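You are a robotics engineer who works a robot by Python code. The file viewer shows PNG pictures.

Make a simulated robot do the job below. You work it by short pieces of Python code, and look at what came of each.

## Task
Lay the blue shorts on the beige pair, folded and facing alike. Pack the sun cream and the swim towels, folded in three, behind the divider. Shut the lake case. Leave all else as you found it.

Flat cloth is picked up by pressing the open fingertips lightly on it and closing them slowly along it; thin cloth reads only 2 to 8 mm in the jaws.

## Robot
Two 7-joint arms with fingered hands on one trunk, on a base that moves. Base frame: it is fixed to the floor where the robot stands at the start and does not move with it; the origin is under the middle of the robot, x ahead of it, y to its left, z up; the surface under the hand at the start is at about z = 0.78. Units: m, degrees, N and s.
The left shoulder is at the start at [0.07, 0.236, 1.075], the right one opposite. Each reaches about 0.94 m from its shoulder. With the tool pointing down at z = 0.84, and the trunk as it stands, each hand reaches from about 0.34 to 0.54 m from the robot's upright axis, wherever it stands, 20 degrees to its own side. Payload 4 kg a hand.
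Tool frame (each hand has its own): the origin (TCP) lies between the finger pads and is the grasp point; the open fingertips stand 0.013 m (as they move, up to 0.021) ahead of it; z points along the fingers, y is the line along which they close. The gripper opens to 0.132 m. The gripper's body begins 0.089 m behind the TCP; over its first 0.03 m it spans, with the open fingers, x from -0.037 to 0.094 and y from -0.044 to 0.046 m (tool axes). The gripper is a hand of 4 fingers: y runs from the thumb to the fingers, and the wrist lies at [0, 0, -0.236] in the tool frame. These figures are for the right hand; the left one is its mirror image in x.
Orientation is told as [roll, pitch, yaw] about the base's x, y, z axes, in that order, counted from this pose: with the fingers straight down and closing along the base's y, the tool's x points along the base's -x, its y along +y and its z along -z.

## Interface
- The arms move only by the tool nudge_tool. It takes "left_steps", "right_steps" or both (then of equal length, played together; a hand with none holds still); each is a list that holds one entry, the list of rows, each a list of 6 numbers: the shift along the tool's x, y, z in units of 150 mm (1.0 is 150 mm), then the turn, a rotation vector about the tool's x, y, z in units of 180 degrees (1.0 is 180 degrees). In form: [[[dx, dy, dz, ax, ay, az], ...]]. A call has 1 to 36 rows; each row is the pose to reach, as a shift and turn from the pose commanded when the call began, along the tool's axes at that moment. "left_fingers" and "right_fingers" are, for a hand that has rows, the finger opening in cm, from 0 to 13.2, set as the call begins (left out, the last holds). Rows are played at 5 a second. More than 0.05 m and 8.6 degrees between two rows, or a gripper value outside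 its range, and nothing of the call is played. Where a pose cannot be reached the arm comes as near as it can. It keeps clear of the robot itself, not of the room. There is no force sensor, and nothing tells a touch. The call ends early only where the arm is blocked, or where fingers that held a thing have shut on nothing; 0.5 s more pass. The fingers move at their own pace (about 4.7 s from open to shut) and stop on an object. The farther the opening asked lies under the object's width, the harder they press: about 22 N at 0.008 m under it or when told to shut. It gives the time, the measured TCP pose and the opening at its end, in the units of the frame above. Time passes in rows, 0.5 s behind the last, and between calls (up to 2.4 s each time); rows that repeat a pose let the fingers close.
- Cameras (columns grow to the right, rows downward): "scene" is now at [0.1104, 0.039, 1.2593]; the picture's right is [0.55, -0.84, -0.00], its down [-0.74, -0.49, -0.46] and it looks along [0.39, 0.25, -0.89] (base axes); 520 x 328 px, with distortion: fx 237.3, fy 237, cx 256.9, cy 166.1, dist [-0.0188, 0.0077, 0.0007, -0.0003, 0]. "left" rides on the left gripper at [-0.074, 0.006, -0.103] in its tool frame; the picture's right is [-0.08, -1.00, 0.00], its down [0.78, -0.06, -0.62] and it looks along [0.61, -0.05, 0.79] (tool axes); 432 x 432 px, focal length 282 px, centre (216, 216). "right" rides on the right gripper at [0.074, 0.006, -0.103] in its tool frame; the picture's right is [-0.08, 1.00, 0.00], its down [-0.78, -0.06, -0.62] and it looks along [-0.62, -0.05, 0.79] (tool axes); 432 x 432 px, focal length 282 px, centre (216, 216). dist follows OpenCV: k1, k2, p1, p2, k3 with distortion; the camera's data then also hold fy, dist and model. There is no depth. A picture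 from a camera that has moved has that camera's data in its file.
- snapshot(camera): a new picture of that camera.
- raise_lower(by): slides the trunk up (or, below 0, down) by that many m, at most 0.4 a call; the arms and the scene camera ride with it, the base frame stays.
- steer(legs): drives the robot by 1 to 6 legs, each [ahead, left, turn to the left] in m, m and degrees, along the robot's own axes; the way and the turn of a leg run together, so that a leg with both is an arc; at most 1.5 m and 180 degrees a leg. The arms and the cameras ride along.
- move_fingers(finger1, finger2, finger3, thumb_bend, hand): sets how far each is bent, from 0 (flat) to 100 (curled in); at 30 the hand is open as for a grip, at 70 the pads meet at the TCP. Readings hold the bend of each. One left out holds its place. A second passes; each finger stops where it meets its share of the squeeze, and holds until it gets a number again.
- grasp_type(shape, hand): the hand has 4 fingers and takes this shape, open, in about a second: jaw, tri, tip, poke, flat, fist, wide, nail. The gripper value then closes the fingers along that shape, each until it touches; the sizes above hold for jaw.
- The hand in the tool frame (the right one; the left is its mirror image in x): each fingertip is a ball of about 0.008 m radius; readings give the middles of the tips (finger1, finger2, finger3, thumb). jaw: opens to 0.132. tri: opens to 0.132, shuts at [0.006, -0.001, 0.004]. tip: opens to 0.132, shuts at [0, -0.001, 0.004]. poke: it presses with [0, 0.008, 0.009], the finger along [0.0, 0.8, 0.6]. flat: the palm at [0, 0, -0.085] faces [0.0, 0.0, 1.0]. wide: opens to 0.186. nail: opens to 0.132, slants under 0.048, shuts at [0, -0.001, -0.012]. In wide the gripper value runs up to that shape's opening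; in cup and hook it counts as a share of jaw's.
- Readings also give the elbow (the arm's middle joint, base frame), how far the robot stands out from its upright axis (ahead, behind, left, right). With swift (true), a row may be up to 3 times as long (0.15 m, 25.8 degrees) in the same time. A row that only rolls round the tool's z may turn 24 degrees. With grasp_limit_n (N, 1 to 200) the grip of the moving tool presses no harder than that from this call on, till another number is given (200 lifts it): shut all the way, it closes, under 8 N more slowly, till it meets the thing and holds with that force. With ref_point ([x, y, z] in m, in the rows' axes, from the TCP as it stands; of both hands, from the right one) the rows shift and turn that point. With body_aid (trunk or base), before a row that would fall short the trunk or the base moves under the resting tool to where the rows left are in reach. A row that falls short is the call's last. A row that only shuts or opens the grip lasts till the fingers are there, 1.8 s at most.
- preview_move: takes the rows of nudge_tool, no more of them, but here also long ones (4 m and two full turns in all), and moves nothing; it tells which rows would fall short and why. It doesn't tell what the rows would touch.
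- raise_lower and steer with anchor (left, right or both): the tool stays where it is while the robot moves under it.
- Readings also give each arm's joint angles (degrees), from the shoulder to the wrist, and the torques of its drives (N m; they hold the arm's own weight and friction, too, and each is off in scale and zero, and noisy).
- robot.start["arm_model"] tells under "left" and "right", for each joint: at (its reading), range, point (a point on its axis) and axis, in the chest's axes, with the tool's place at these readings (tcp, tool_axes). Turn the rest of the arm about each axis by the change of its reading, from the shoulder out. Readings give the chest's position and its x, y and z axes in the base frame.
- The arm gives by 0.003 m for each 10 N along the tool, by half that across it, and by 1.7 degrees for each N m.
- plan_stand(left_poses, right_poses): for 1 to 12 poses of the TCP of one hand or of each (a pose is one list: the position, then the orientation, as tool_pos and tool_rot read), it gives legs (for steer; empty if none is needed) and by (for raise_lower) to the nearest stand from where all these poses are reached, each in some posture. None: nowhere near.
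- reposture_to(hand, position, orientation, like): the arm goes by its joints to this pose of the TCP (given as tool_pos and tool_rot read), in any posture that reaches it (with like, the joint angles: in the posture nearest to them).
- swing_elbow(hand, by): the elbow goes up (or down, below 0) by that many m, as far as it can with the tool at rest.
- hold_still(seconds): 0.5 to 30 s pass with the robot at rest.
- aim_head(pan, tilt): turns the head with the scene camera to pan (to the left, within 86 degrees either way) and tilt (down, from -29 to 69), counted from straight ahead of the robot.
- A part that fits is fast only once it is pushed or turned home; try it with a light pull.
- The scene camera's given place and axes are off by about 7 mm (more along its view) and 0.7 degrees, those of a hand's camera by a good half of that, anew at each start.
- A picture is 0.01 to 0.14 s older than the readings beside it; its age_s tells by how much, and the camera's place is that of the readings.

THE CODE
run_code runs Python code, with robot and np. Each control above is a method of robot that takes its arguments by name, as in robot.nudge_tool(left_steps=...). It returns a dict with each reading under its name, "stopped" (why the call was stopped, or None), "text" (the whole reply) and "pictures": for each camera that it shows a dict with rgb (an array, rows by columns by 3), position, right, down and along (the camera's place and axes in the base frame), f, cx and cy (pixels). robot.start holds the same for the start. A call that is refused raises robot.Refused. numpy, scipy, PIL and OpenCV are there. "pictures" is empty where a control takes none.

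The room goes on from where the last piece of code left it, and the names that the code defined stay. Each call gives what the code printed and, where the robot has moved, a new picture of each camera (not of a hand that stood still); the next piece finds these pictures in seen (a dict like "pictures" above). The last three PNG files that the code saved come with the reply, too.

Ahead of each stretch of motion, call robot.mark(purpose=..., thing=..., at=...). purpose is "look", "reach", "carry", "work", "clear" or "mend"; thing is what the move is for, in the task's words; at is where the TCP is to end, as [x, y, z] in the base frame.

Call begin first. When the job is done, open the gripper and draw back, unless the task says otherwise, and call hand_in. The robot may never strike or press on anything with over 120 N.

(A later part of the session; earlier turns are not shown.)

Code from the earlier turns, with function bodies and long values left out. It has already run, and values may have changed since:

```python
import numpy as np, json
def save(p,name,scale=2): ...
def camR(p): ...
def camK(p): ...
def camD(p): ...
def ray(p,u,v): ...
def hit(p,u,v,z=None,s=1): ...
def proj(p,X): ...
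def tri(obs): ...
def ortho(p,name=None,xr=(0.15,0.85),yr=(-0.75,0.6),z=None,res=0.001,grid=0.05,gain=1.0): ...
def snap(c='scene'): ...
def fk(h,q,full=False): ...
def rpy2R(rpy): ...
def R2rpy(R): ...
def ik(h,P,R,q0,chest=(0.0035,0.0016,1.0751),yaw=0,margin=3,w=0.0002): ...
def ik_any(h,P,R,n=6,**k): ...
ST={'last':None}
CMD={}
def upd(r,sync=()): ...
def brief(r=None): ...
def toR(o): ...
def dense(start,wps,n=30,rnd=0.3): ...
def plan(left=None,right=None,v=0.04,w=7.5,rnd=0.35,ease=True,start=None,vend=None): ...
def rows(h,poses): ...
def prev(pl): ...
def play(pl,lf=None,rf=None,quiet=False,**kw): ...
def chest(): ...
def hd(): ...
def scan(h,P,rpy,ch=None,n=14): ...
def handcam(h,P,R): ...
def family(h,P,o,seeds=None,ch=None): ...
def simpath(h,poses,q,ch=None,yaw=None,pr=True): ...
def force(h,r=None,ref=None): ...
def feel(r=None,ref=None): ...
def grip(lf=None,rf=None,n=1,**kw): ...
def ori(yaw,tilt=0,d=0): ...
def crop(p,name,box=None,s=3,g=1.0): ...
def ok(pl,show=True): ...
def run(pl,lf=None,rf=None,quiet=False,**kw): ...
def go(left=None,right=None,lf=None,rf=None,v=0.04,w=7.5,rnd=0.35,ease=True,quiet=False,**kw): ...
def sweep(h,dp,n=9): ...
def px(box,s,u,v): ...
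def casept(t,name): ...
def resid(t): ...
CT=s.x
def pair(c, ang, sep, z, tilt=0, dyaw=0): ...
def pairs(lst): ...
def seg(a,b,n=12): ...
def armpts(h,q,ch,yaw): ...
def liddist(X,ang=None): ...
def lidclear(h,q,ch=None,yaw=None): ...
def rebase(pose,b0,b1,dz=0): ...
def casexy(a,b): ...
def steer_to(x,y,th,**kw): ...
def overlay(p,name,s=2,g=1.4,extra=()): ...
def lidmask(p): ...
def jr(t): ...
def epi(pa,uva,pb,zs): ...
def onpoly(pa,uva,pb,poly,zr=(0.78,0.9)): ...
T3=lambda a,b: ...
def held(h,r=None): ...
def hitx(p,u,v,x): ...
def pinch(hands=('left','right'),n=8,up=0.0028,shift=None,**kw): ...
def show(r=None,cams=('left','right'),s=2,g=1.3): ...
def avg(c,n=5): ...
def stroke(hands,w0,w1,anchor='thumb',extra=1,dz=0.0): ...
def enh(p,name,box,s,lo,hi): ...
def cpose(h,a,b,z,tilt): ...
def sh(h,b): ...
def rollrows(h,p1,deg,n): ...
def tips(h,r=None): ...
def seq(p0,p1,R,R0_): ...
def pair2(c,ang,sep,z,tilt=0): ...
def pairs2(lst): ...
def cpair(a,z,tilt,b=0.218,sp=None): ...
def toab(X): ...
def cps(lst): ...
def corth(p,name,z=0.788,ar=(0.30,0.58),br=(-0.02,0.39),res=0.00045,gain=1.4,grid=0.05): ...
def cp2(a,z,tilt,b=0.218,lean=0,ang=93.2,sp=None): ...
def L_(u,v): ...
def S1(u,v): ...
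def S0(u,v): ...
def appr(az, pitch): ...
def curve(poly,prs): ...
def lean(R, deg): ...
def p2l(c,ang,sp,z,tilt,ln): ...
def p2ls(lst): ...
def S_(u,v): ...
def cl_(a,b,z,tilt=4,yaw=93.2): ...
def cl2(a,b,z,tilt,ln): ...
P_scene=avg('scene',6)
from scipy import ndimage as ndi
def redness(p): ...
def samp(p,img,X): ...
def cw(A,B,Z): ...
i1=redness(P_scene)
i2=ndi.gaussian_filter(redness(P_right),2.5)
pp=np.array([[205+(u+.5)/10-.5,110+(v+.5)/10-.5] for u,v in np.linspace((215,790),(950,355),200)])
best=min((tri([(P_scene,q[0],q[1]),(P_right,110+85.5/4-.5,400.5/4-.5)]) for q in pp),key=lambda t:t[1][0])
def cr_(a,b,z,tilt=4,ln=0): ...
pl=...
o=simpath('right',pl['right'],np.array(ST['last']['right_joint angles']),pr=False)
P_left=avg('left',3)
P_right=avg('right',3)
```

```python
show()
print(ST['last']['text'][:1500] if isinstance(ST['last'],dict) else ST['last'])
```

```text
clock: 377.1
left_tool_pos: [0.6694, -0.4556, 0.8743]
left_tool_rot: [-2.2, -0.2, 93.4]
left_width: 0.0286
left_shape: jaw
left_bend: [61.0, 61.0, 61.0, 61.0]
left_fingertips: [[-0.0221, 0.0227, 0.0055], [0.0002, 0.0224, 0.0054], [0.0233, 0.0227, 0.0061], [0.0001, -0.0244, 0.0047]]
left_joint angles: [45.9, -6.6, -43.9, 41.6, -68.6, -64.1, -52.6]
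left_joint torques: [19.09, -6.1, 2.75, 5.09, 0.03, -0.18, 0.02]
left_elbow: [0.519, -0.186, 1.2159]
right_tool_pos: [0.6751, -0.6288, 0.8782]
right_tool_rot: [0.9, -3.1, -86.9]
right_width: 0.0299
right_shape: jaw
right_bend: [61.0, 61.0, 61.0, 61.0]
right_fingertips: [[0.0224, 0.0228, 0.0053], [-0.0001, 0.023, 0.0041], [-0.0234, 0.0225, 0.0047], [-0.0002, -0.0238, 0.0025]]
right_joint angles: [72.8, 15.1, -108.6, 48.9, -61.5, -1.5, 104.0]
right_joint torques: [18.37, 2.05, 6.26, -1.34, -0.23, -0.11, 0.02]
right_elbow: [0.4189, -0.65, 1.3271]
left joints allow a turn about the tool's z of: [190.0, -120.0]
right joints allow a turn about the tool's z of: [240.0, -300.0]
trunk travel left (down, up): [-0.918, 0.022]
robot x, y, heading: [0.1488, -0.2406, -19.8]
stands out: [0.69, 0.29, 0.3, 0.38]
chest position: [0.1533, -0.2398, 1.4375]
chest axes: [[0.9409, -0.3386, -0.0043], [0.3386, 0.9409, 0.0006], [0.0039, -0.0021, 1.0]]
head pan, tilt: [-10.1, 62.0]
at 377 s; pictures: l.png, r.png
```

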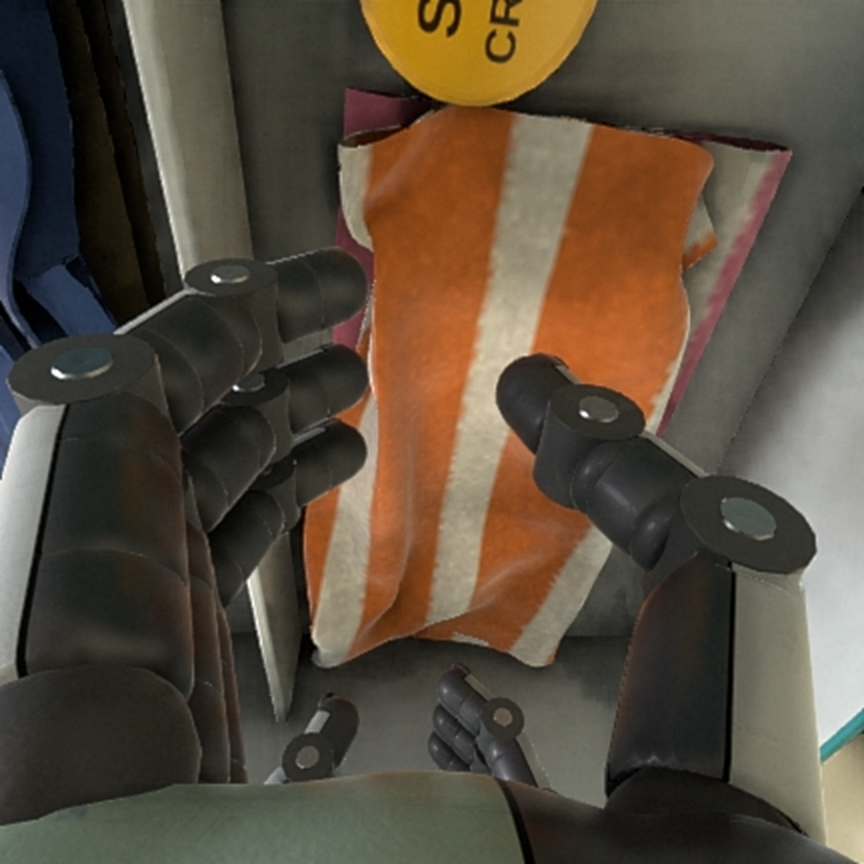

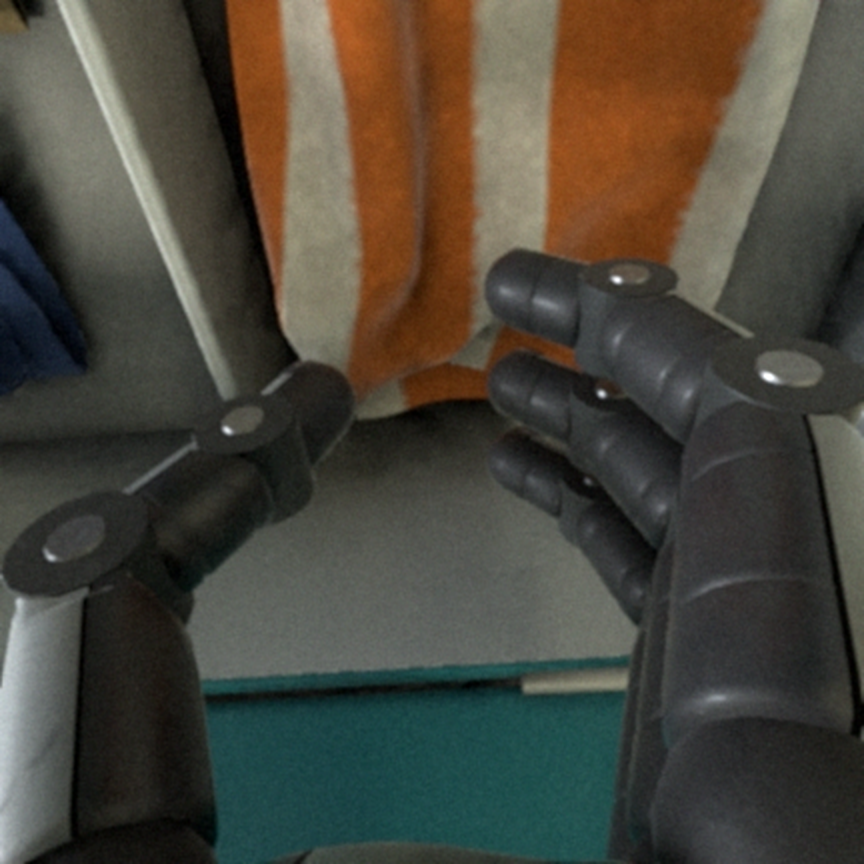

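```python
show(cams=('scene',))
corth(P_left,'ol.png',0.81,(0.30,0.56),(0.0,0.42),0.0005,1.2)
```

```text
at 377 s; pictures: s.png, ol.png
```

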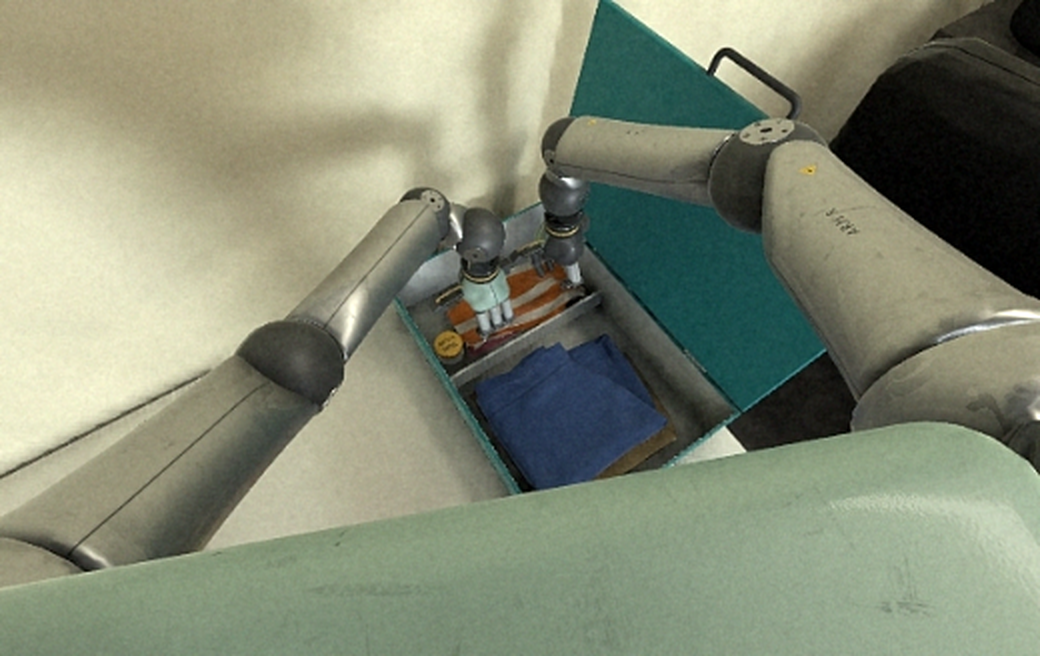

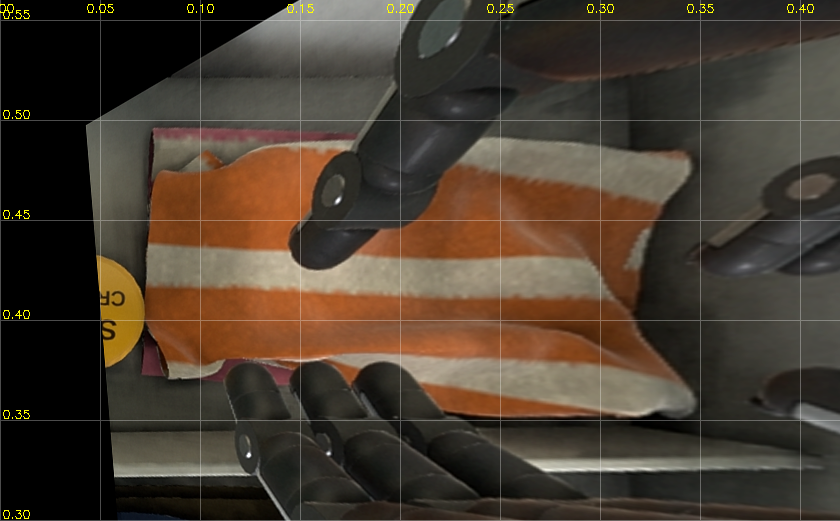

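```python
robot.mark(purpose='mend',thing='orange swim towel',at=[float(v) for v in np.r_[casexy(0.391,0.298),0.832]])
L=(np.r_[casexy(0.392,0.124),0.831],CMD['left'][1]); Rr=(np.r_[casexy(0.391,0.298),0.836],CMD['right'][1])
r=go(left=[L],right=[Rr],v=0.015)
for h in ('left','right'):
    print(h,[np.r_[toab(t)[:2],t[2]].round(3).tolist() for t in tips(h)])
show()
```

```text
t 378.8 stopped None base [0.1488, -0.2406, -19.8] chest [0.1532, -0.2398, 1.4374]
  left [0.6652, -0.456, 0.8304] [-2.2, -0.2, 93.4] w 0.0286 q [45.4, -7.7, -49.3, 34.8, -57.2, -58.1, -60.9] elb [0.512, -0.1921, 1.2129]
  right [0.6737, -0.6294, 0.8358] [1.0, -3.2, -86.8] w 0.0299 q [68.1, 10.4, -110.2, 38.2, -57.5, 0.8, 99.9] elb [0.4208, -0.6219, 1.298]
left [[0.371, 0.102, 0.824], [0.371, 0.124, 0.824], [0.371, 0.148, 0.823], [0.418, 0.124, 0.827]]
right [[0.415, 0.276, 0.83], [0.415, 0.298, 0.832], [0.414, 0.322, 0.833], [0.368, 0.298, 0.831]]
at 379 s; pictures: scene, right, left, l.png, r.png
```

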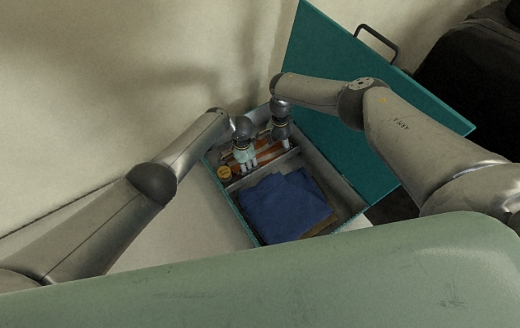

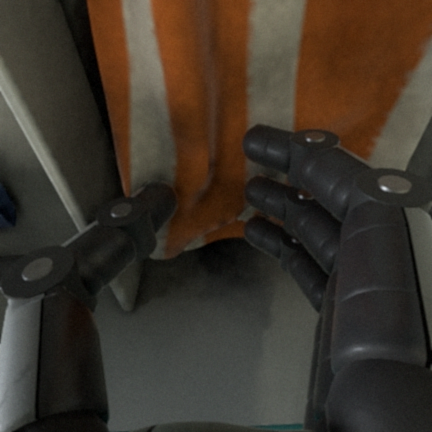

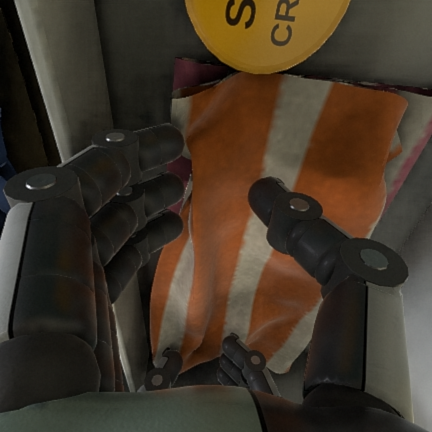

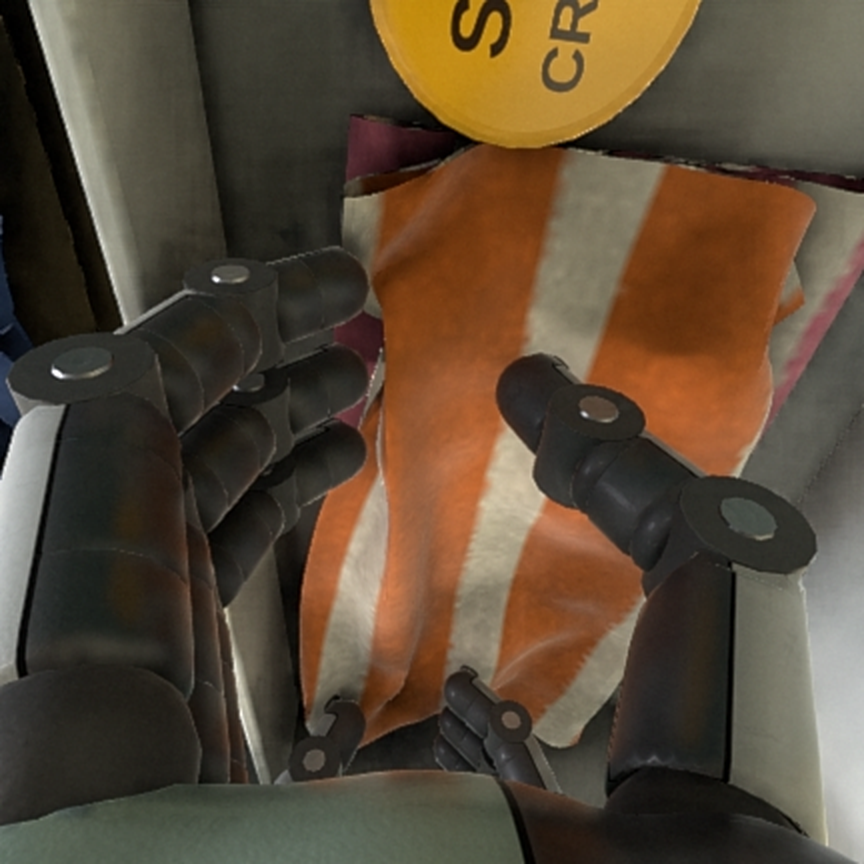

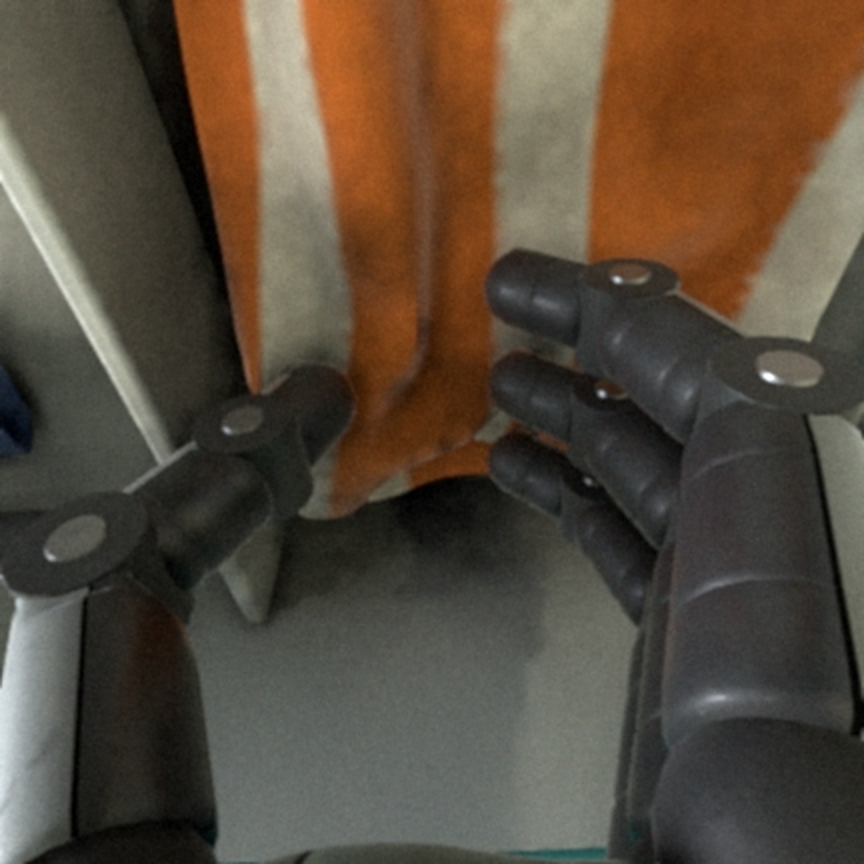

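```python
import copy
pl0=dict(P_left); pl0['position']=np.array(P_left['position'])+np.array([0.0042,0.0004,0.0439])
pr0=dict(P_right); pr0['position']=np.array(P_right['position'])+np.array([0.0014,0.0006,0.0424])
def t2(p,a,q,b):
    o1=np.array(p['position']); d1=ray(p,a[0]/2,a[1]/2); o2=np.array(q['position']); d2=ray(q,b[0]/2,b[1]/2)
    if isinstance(d1,tuple): d1=d1[-1]; d2=d2[-1]
    d1=np.ravel(d1)/np.linalg.norm(d1); d2=np.ravel(d2)/np.linalg.norm(d2)
    t=np.linalg.lstsq(np.c_[d1,-d2],o2-o1,rcond=None)[0]; X=(o1+d1*t[0]+o2+d2*t[1])/2
    return np.r_[toab(X)[:2],X[2]].round(3), round(float(np.linalg.norm(o1+d1*t[0]-o2-d2*t[1])),4)
for a,b in [((513,113),(560,150)),((592,124),(667,167)),((345,88),(351,115)),((340,146),(344,196)),((713,152),(815,198)),((717,243),(803,302)),((373,283),(385,372))]:
    print(t2(pl0,a,P_left,b))
for a,b in [((490,330),(478,438)),((405,382),(412,470)),((416,270),(426,340))]:
    print('R',t2(pr0,a,P_right,b))
```

```text
(array([0.419, 0.075, 0.797]), 0.0006)
(array([0.438, 0.074, 0.811]), 0.0004)
(array([0.372, 0.073, 0.79 ]), 0.0007)
(array([0.372, 0.082, 0.819]), 0.0004)
(array([0.476, 0.079, 0.805]), 0.0002)
(array([0.493, 0.107, 0.797]), 0.0002)
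(array([0.382, 0.111, 0.836]), 0.0001)
R (array([0.405, 0.291, 0.854]), 0.008)
R (array([0.384, 0.328, 0.823]), 0.0011)
R (array([0.39 , 0.295, 0.81 ]), 0.0011)
at 379 s; pictures: none, as the robot has not moved
```

```python
for tl in (0,-3,-6):
    L=cl_(0.392,0.124,0.8245,tl); Rr=cr_(0.391,0.296,0.828,tl,0)
    pl=plan([L],[Rr],0.015,4,0.35,True)
    print(tl,ok(pl))
```

```text
0 True
-3 True
-6 True
at 379 s; pictures: scene
```

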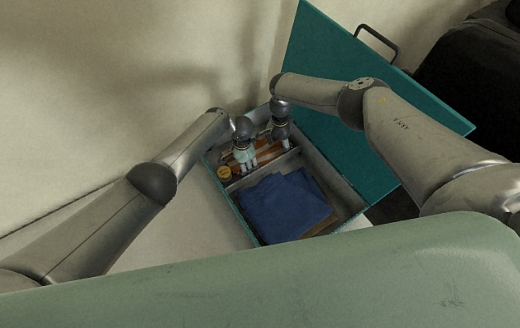

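```python
L=cl_(0.393,0.124,0.8225,-3); Rr=cr_(0.392,0.296,0.8265,-3,0)
r=go(left=[L],right=[Rr],v=0.015,w=4)
for h in ('left','right'):
    print(h,[np.r_[toab(t)[:2],t[2]].round(3).tolist() for t in tips(h)])
pinch(n=7,up=0.001)
show()
```

```text
t 380.8 stopped None base [0.1488, -0.2406, -19.8] chest [0.1534, -0.2394, 1.4379]
  left [0.666, -0.4552, 0.8227] [3.2, 0.0, 93.1] w 0.0286 q [49.6, -11.9, -44.7, 20.1, -54.1, -53.5, -70.5] elb [0.5159, -0.2181, 1.238]
  right [0.6758, -0.6276, 0.8257] [-3.4, -0.1, -86.8] w 0.0299 q [65.3, -3.7, -137.5, 14.3, -51.9, 32.7, 106.4] elb [0.4352, -0.5442, 1.2729]
left [[0.371, 0.101, 0.818], [0.371, 0.124, 0.819], [0.371, 0.147, 0.818], [0.418, 0.124, 0.817]]
right [[0.417, 0.274, 0.819], [0.417, 0.296, 0.82], [0.416, 0.32, 0.82], [0.37, 0.296, 0.823]]
left {'dy': np.float64(0.0171), 'dz': np.float64(0.0043), 'dist': np.float64(0.0176)} 0.0 [74.0, 68.0, 74.0, 70.0]
right {'dy': np.float64(0.0111), 'dz': np.float64(0.0051), 'dist': np.float64(0.0123)} 0.0 [75.0, 69.0, 76.0, 70.0]
at 385 s; pictures: scene, right, left, l.png, r.png
```

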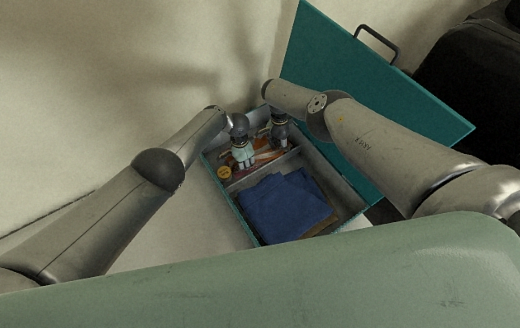

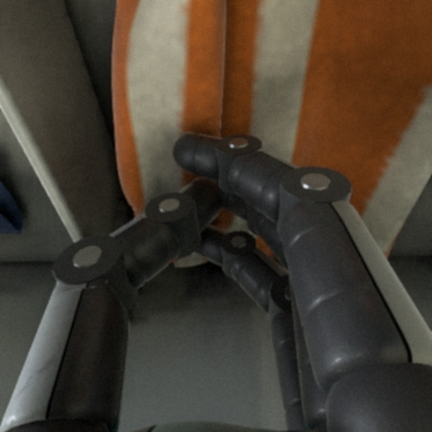

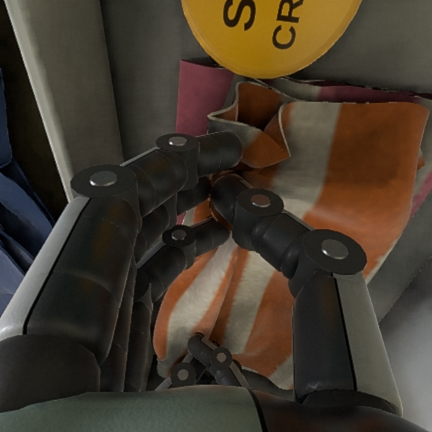

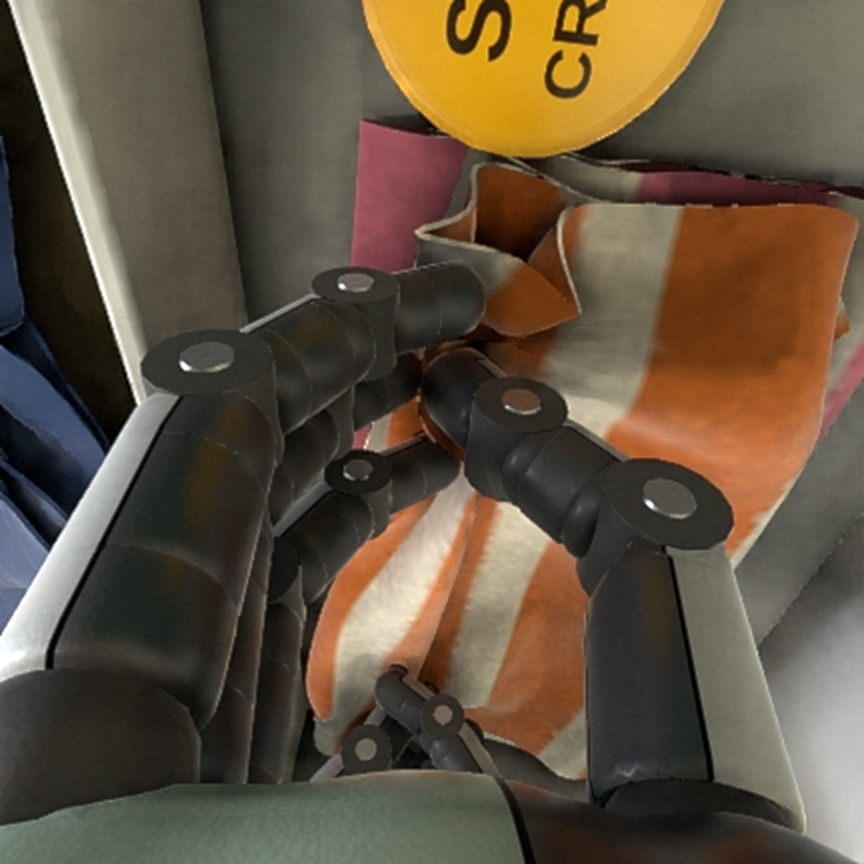

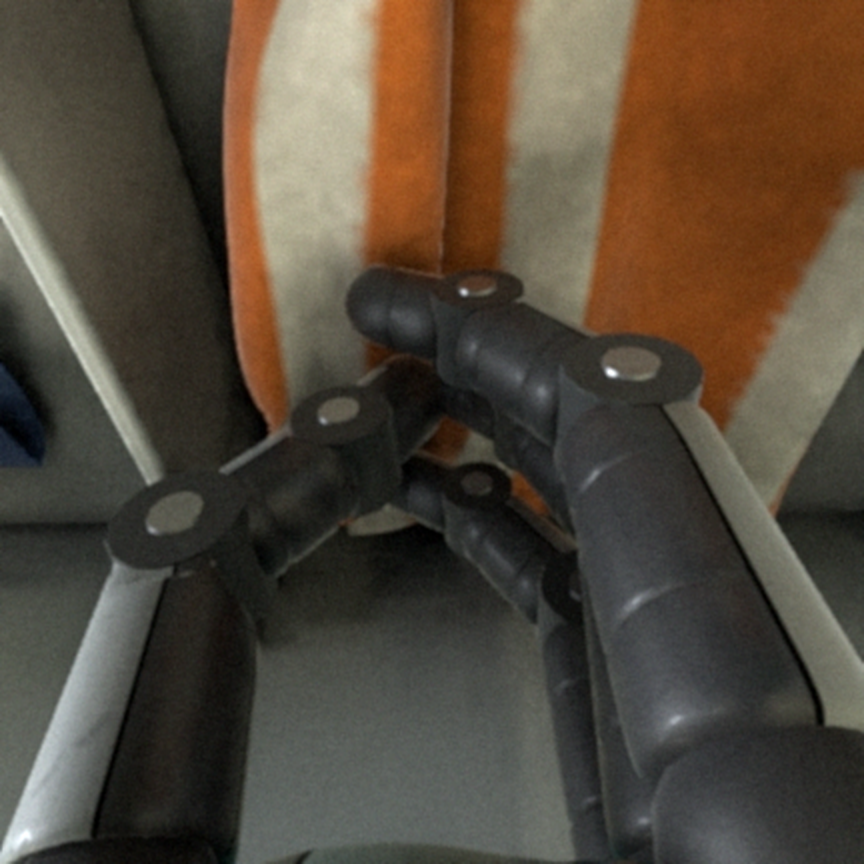

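```python
p=P_right; pos,Rr_=CMD['right']
def tool_hit(p,u,v,xp,h='right'):
    o,d=ray(p,u/2,v/2); pos,Rm=CMD[h]; ot=Rm.T@(o-pos); dt=Rm.T@d; t=(xp-ot[0])/dt[0]; return (ot+t*dt).round(4)
print('closed: distal rivet',tool_hit(p,338,410,0.011),'prox rivet',tool_hit(p,173,513,0.012))
print('joint disc edges',tool_hit(p,290,418,0.011),tool_hit(p,388,408,0.011),tool_hit(p,338,385,0.011))
for z in (0.805,0.815):
    print(z,[np.round(toab(hit(p,u,v,z,2))[:2],3).tolist() for u,v in [(240,330),(275,300),(365,250),(442,250),(502,250),(598,250)]])
print('div top',np.round(toab(hit(p,150,470,0.833,2))[:2],3),np.round(toab(hit(p,10,200,0.833,2))[:2],3))
crop(P_left,'l2.png',(150,50,432,330),3,1.5)
```

```text
closed: distal rivet [ 0.011  -0.0171 -0.0125] prox rivet [ 0.012  -0.04   -0.0397]
joint disc edges [ 0.011  -0.0264 -0.0143] [ 0.011  -0.0071 -0.0129] [ 0.011  -0.0183 -0.0035]
0.805 [[0.343, 0.285], [0.354, 0.277], [0.378, 0.266], [0.396, 0.267], [0.409, 0.268], [0.43, 0.269]]
0.815 [[0.348, 0.28], [0.358, 0.273], [0.38, 0.263], [0.396, 0.264], [0.409, 0.264], [0.428, 0.265]]
div top [0.324 0.307] [0.324 0.244]
at 385 s; pictures: l2.png
```

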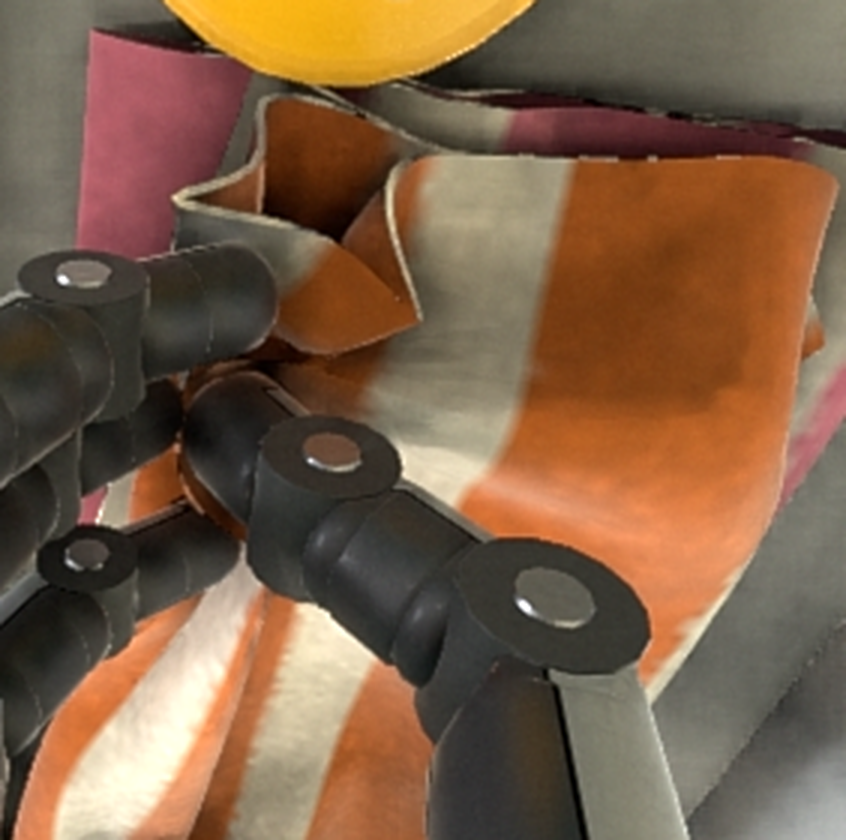

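```python
robot.mark(purpose='mend',thing='orange swim towel',at=[float(v) for v in np.r_[casexy(0.403,0.296),0.817]])
pl=plan(None,[cr_(0.388,0.296,0.830,-1),cr_(0.385,0.296,0.828,0)],0.002,1.0,0.35,False)
print(len(pl['right']))
r=run(pl,None,2.6,quiet=True)
r=go(right=[cr_(0.385,0.296,0.8165,0)],v=0.01,w=4,quiet=True)
print([np.r_[toab(t)[:2],t[2]].round(3).tolist() for t in tips('right')], r['right_width'])
show(cams=('right',))
```

```text
5
[[0.409, 0.272, 0.813], [0.408, 0.296, 0.813], [0.408, 0.318, 0.813], [0.366, 0.295, 0.816]] 0.026
at 388 s; pictures: scene, right, r.png
```

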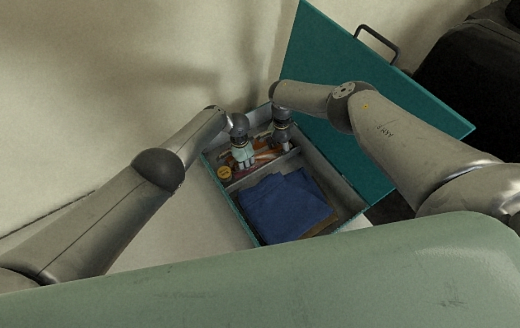

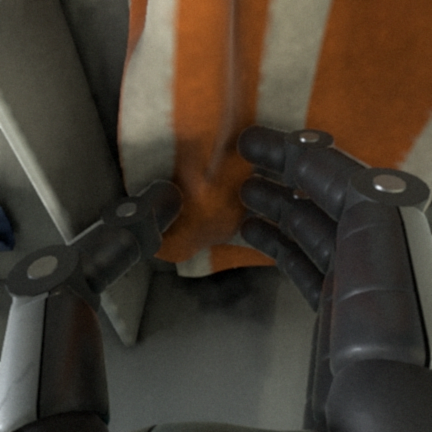

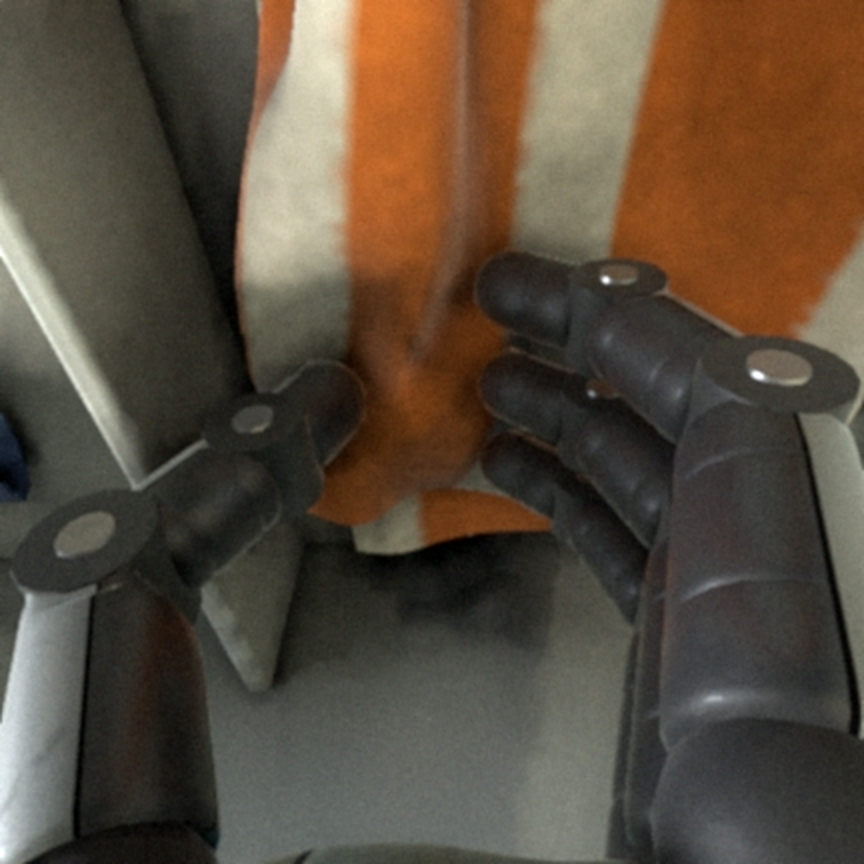

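```python
r=go(left=[cl_(0.416,0.124,0.826,2)],right=[cr_(0.409,0.298,0.8165,3)],v=0.008,w=3,quiet=True)
pl=plan([cl_(0.417,0.124,0.830,2)],[cr_(0.409,0.298,0.836,3)],0.0035,3,0.35,False); print(len(pl['left']))
r=run(pl,2.8,None,quiet=True)
for h in ('left','right'):
    print(h,[np.r_[toab(t)[:2],t[2]].round(3).tolist() for t in tips(h)],r[h+'_width'])
show()
```

```text
6
left [[0.396, 0.101, 0.825], [0.397, 0.123, 0.824], [0.396, 0.147, 0.825], [0.442, 0.124, 0.828]] 0.0276
right [[0.431, 0.275, 0.832], [0.43, 0.298, 0.831], [0.43, 0.321, 0.832], [0.388, 0.299, 0.832]] 0.0269
at 392 s; pictures: scene, right, left, l.png, r.png
```

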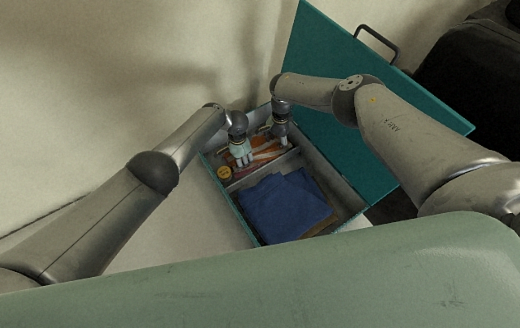

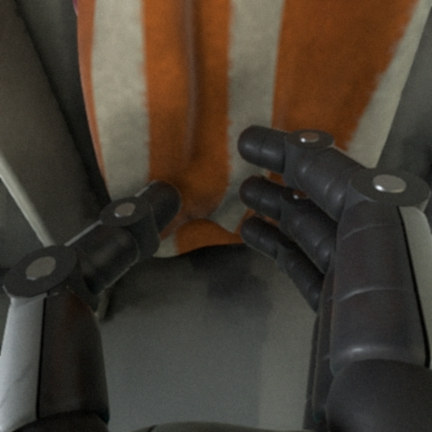

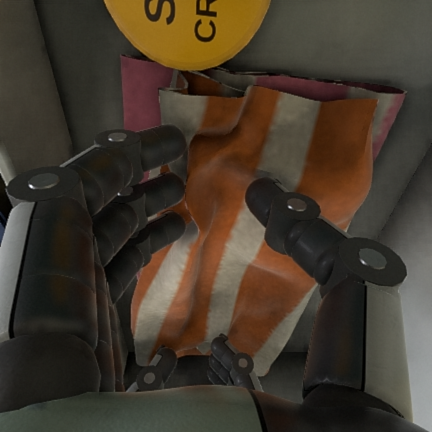

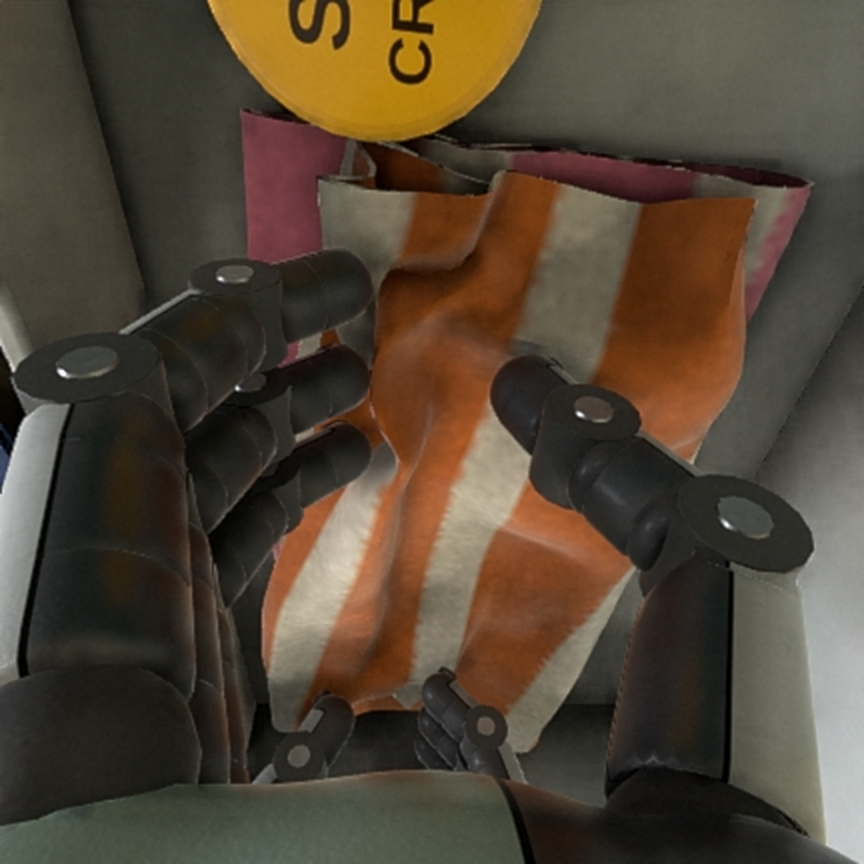

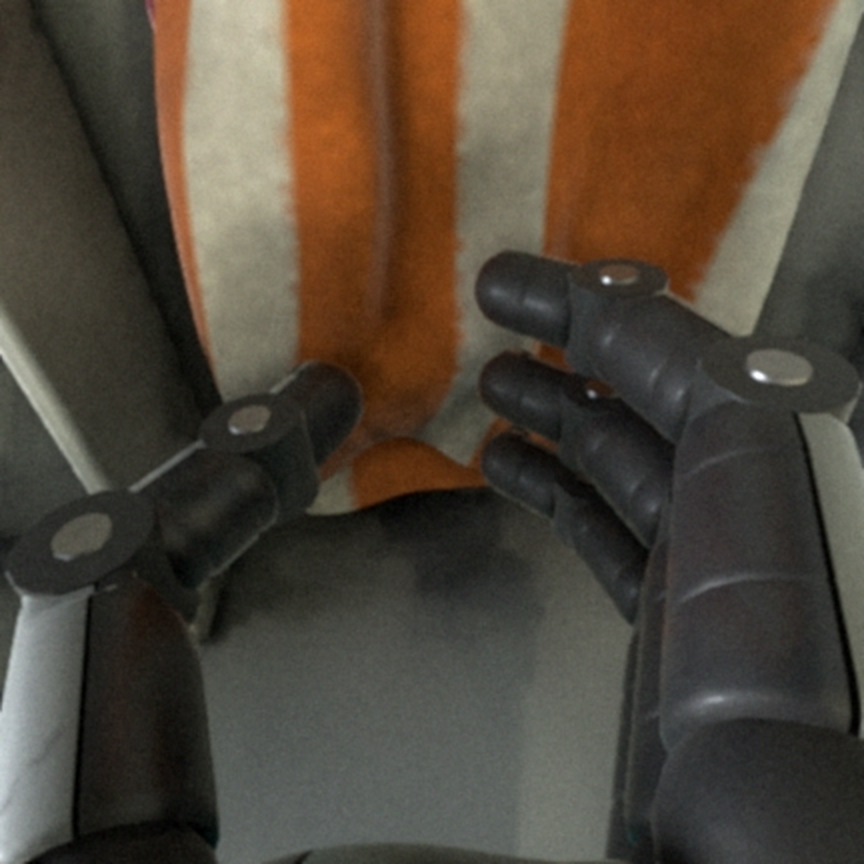

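```python
robot.mark(purpose='mend',thing='orange swim towel',at=[float(v) for v in np.r_[casexy(0.385,0.284),0.816]])
r=go(left=[cl_(0.412,0.124,0.850,1),cl_(0.392,0.124,0.850,0),cl_(0.391,0.124,0.8225,-1)],right=[cr_(0.403,0.294,0.842,2),cr_(0.386,0.284,0.840,0),cr_(0.385,0.284,0.816,0)],v=0.015,w=3,quiet=True)
for h in ('left','right'):
    print(h,[np.r_[toab(t)[:2],t[2]].round(3).tolist() for t in tips(h)],r[h+'_width'])
show()
```

```text
left [[0.37, 0.1, 0.818], [0.37, 0.123, 0.818], [0.37, 0.147, 0.818], [0.415, 0.124, 0.819]] 0.0276
right [[0.408, 0.26, 0.814], [0.407, 0.284, 0.813], [0.408, 0.307, 0.813], [0.366, 0.284, 0.815]] 0.0262
at 394 s; pictures: scene, right, left, l.png, r.png
```

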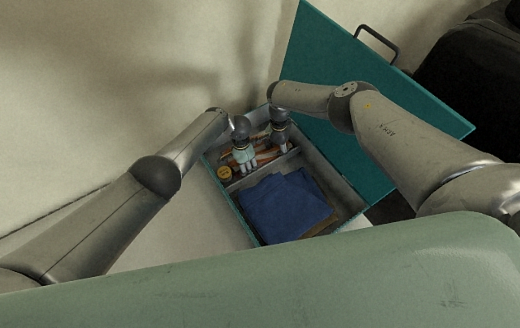

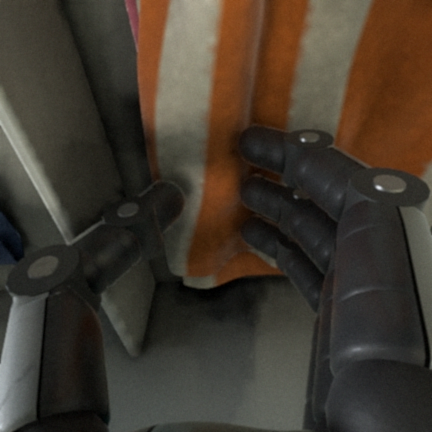

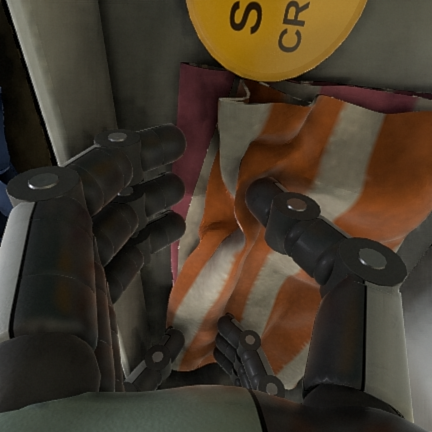

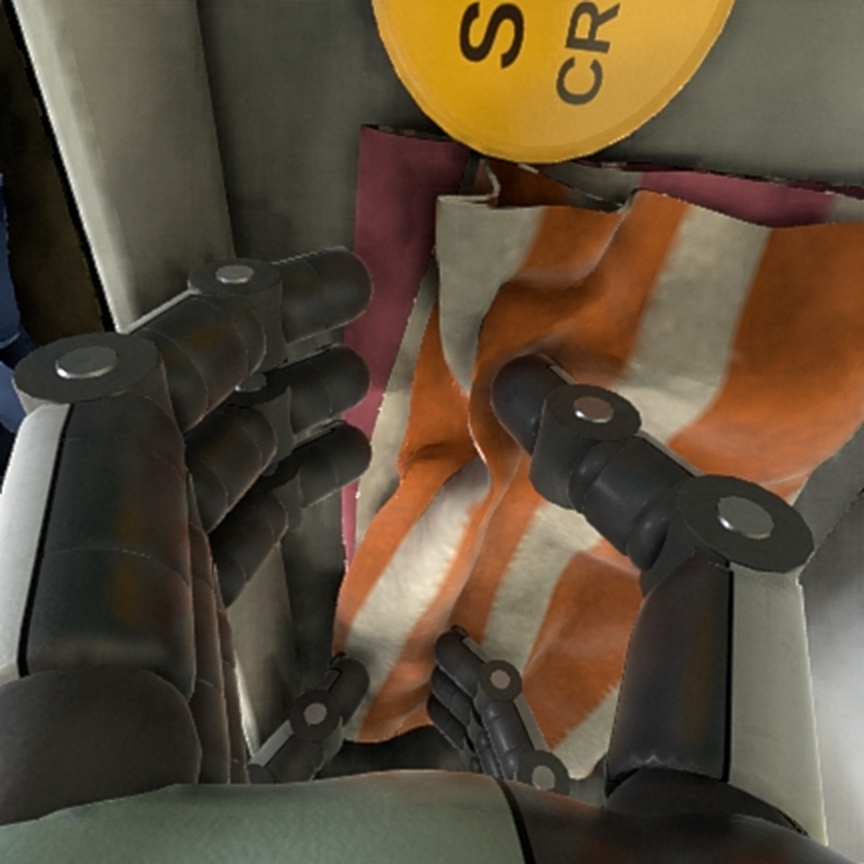

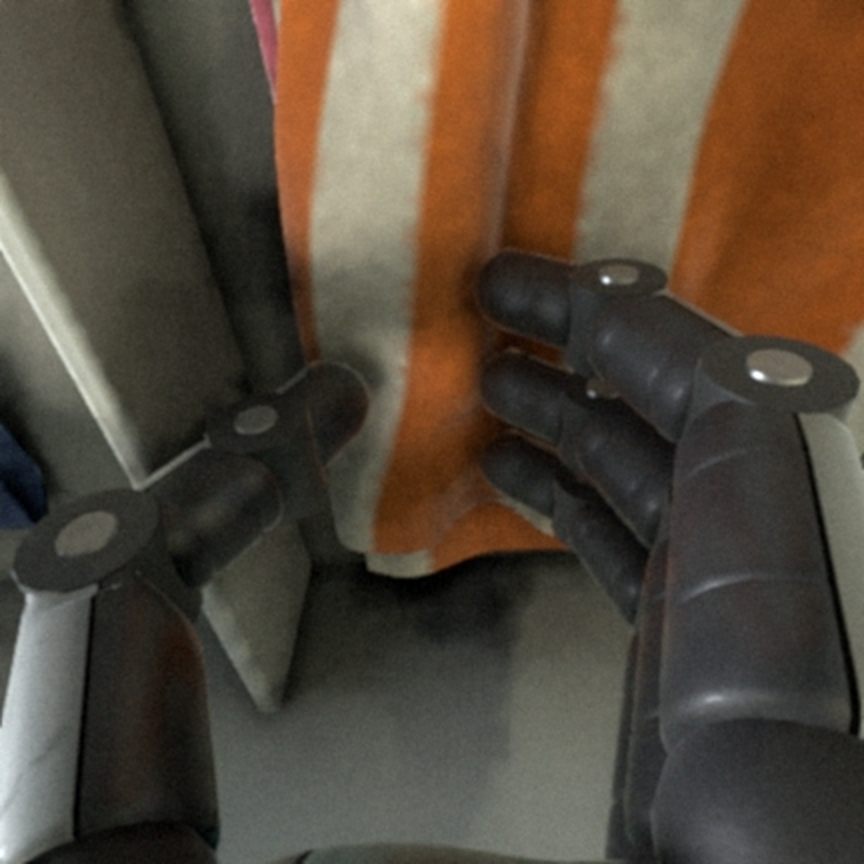

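```python
ex=casept(CT,'ex')
pinch(n=7,up=0.001,shift={'left':ex*0.015,'right':ex*0.002})
show()
```

```text
left {'dy': np.float64(0.0168), 'dz': np.float64(0.0019), 'dist': np.float64(0.0169)} 0.0 [76.0, 69.0, 73.0, 70.0]
right {'dy': np.float64(0.0164), 'dz': np.float64(0.0017), 'dist': np.float64(0.0165)} 0.0 [72.0, 69.0, 74.0, 70.0]
at 396 s; pictures: scene, right, left, l.png, r.png
```

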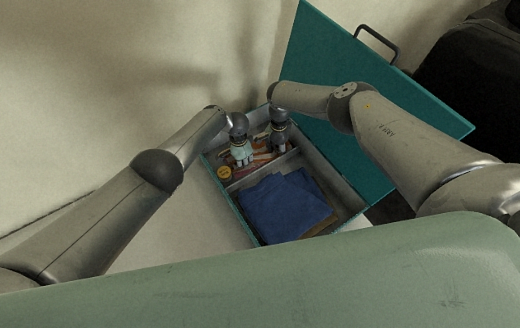

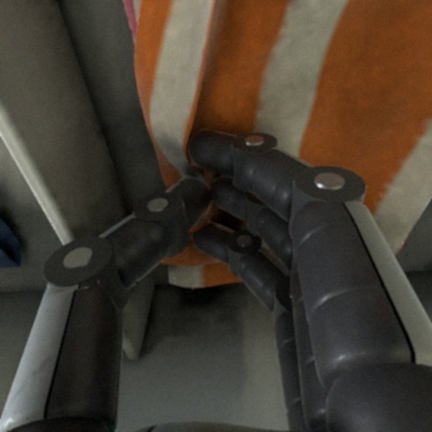

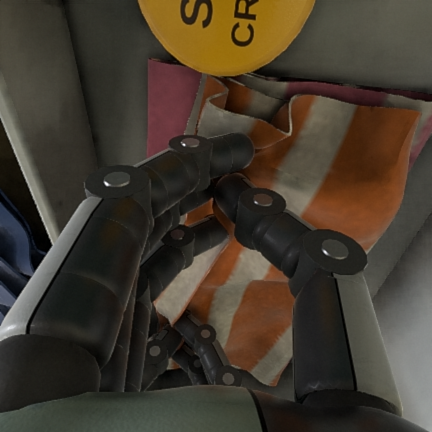

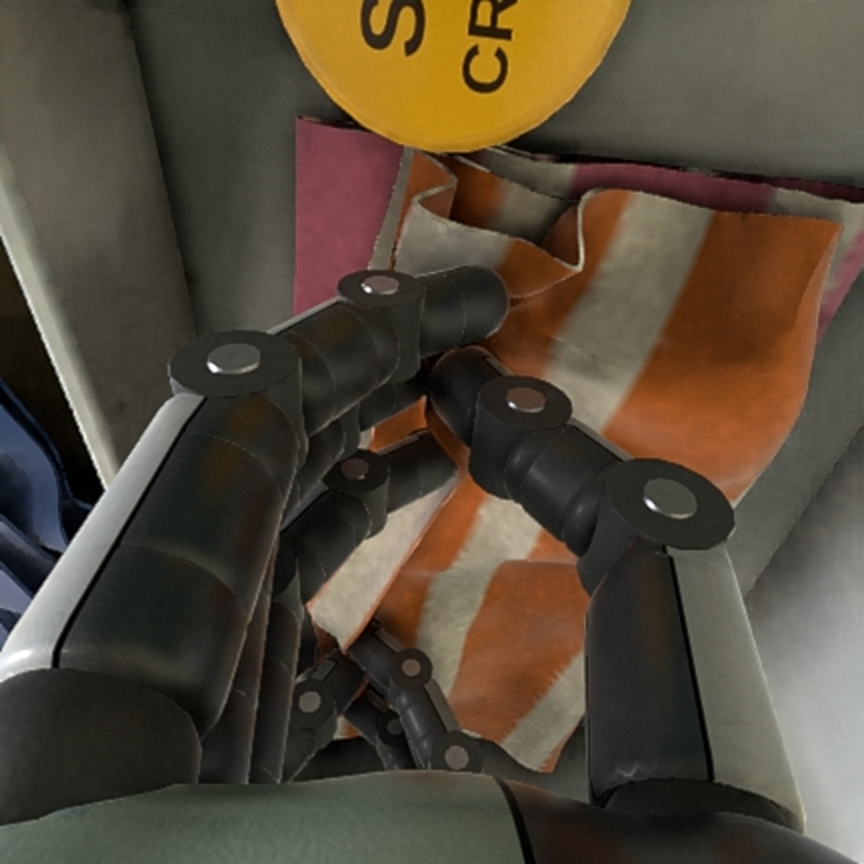

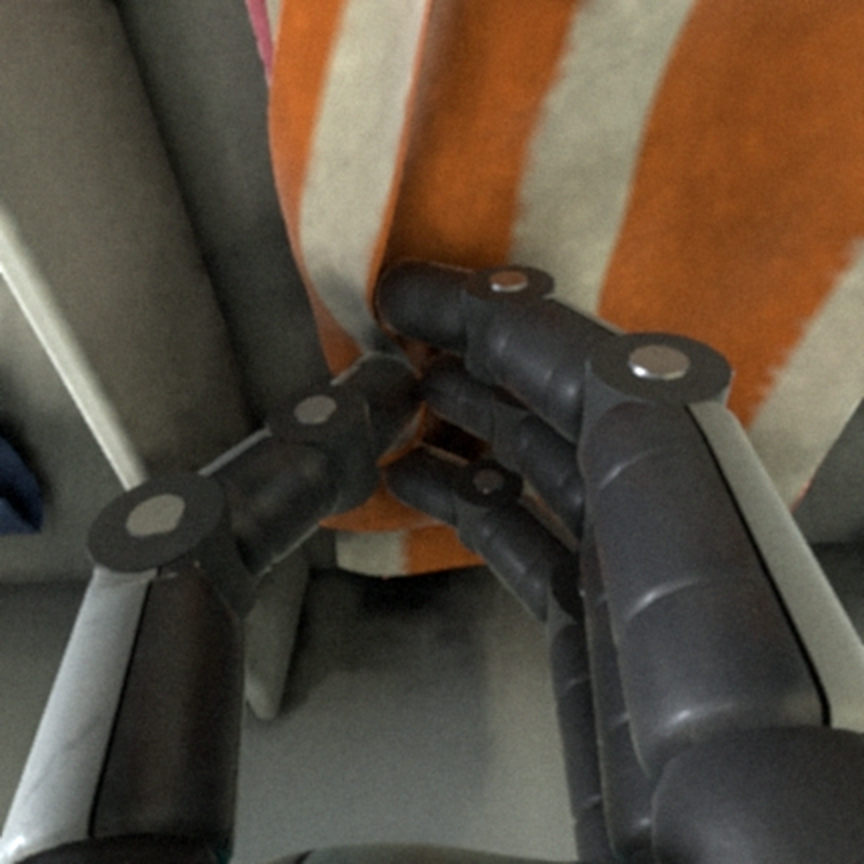

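```python
sep=0.168
robot.mark(purpose='mend',thing='orange swim towel',at=[float(v) for v in cp2(0.40,1.09,25,0.212)[1][0]])
r=go(**cps([(0.402,0.85,4,0.206,0,91),(0.41,0.89,10,0.208,1,93.2)]),v=0.02,w=4)
show()
```

```text
t 397.9 stopped None base [0.1488, -0.2406, -19.8] chest [0.153, -0.2401, 1.4384]
  left [0.682, -0.455, 0.8917] [-10.1, 0.3, 93.2] w 0.0 q [44.2, -3.4, -48.6, 52.2, -68.3, -67.9, -47.4] elb [0.519, -0.1672, 1.2048]
  right [0.6911, -0.6204, 0.8915] [10.0, -0.7, -86.8] w 0.0 q [76.1, 22.1, -112.7, 62.8, -50.1, -3.7, 110.2] elb [0.3999, -0.6881, 1.3471]
at 400 s; pictures: scene, right, left, l.png, r.png
```

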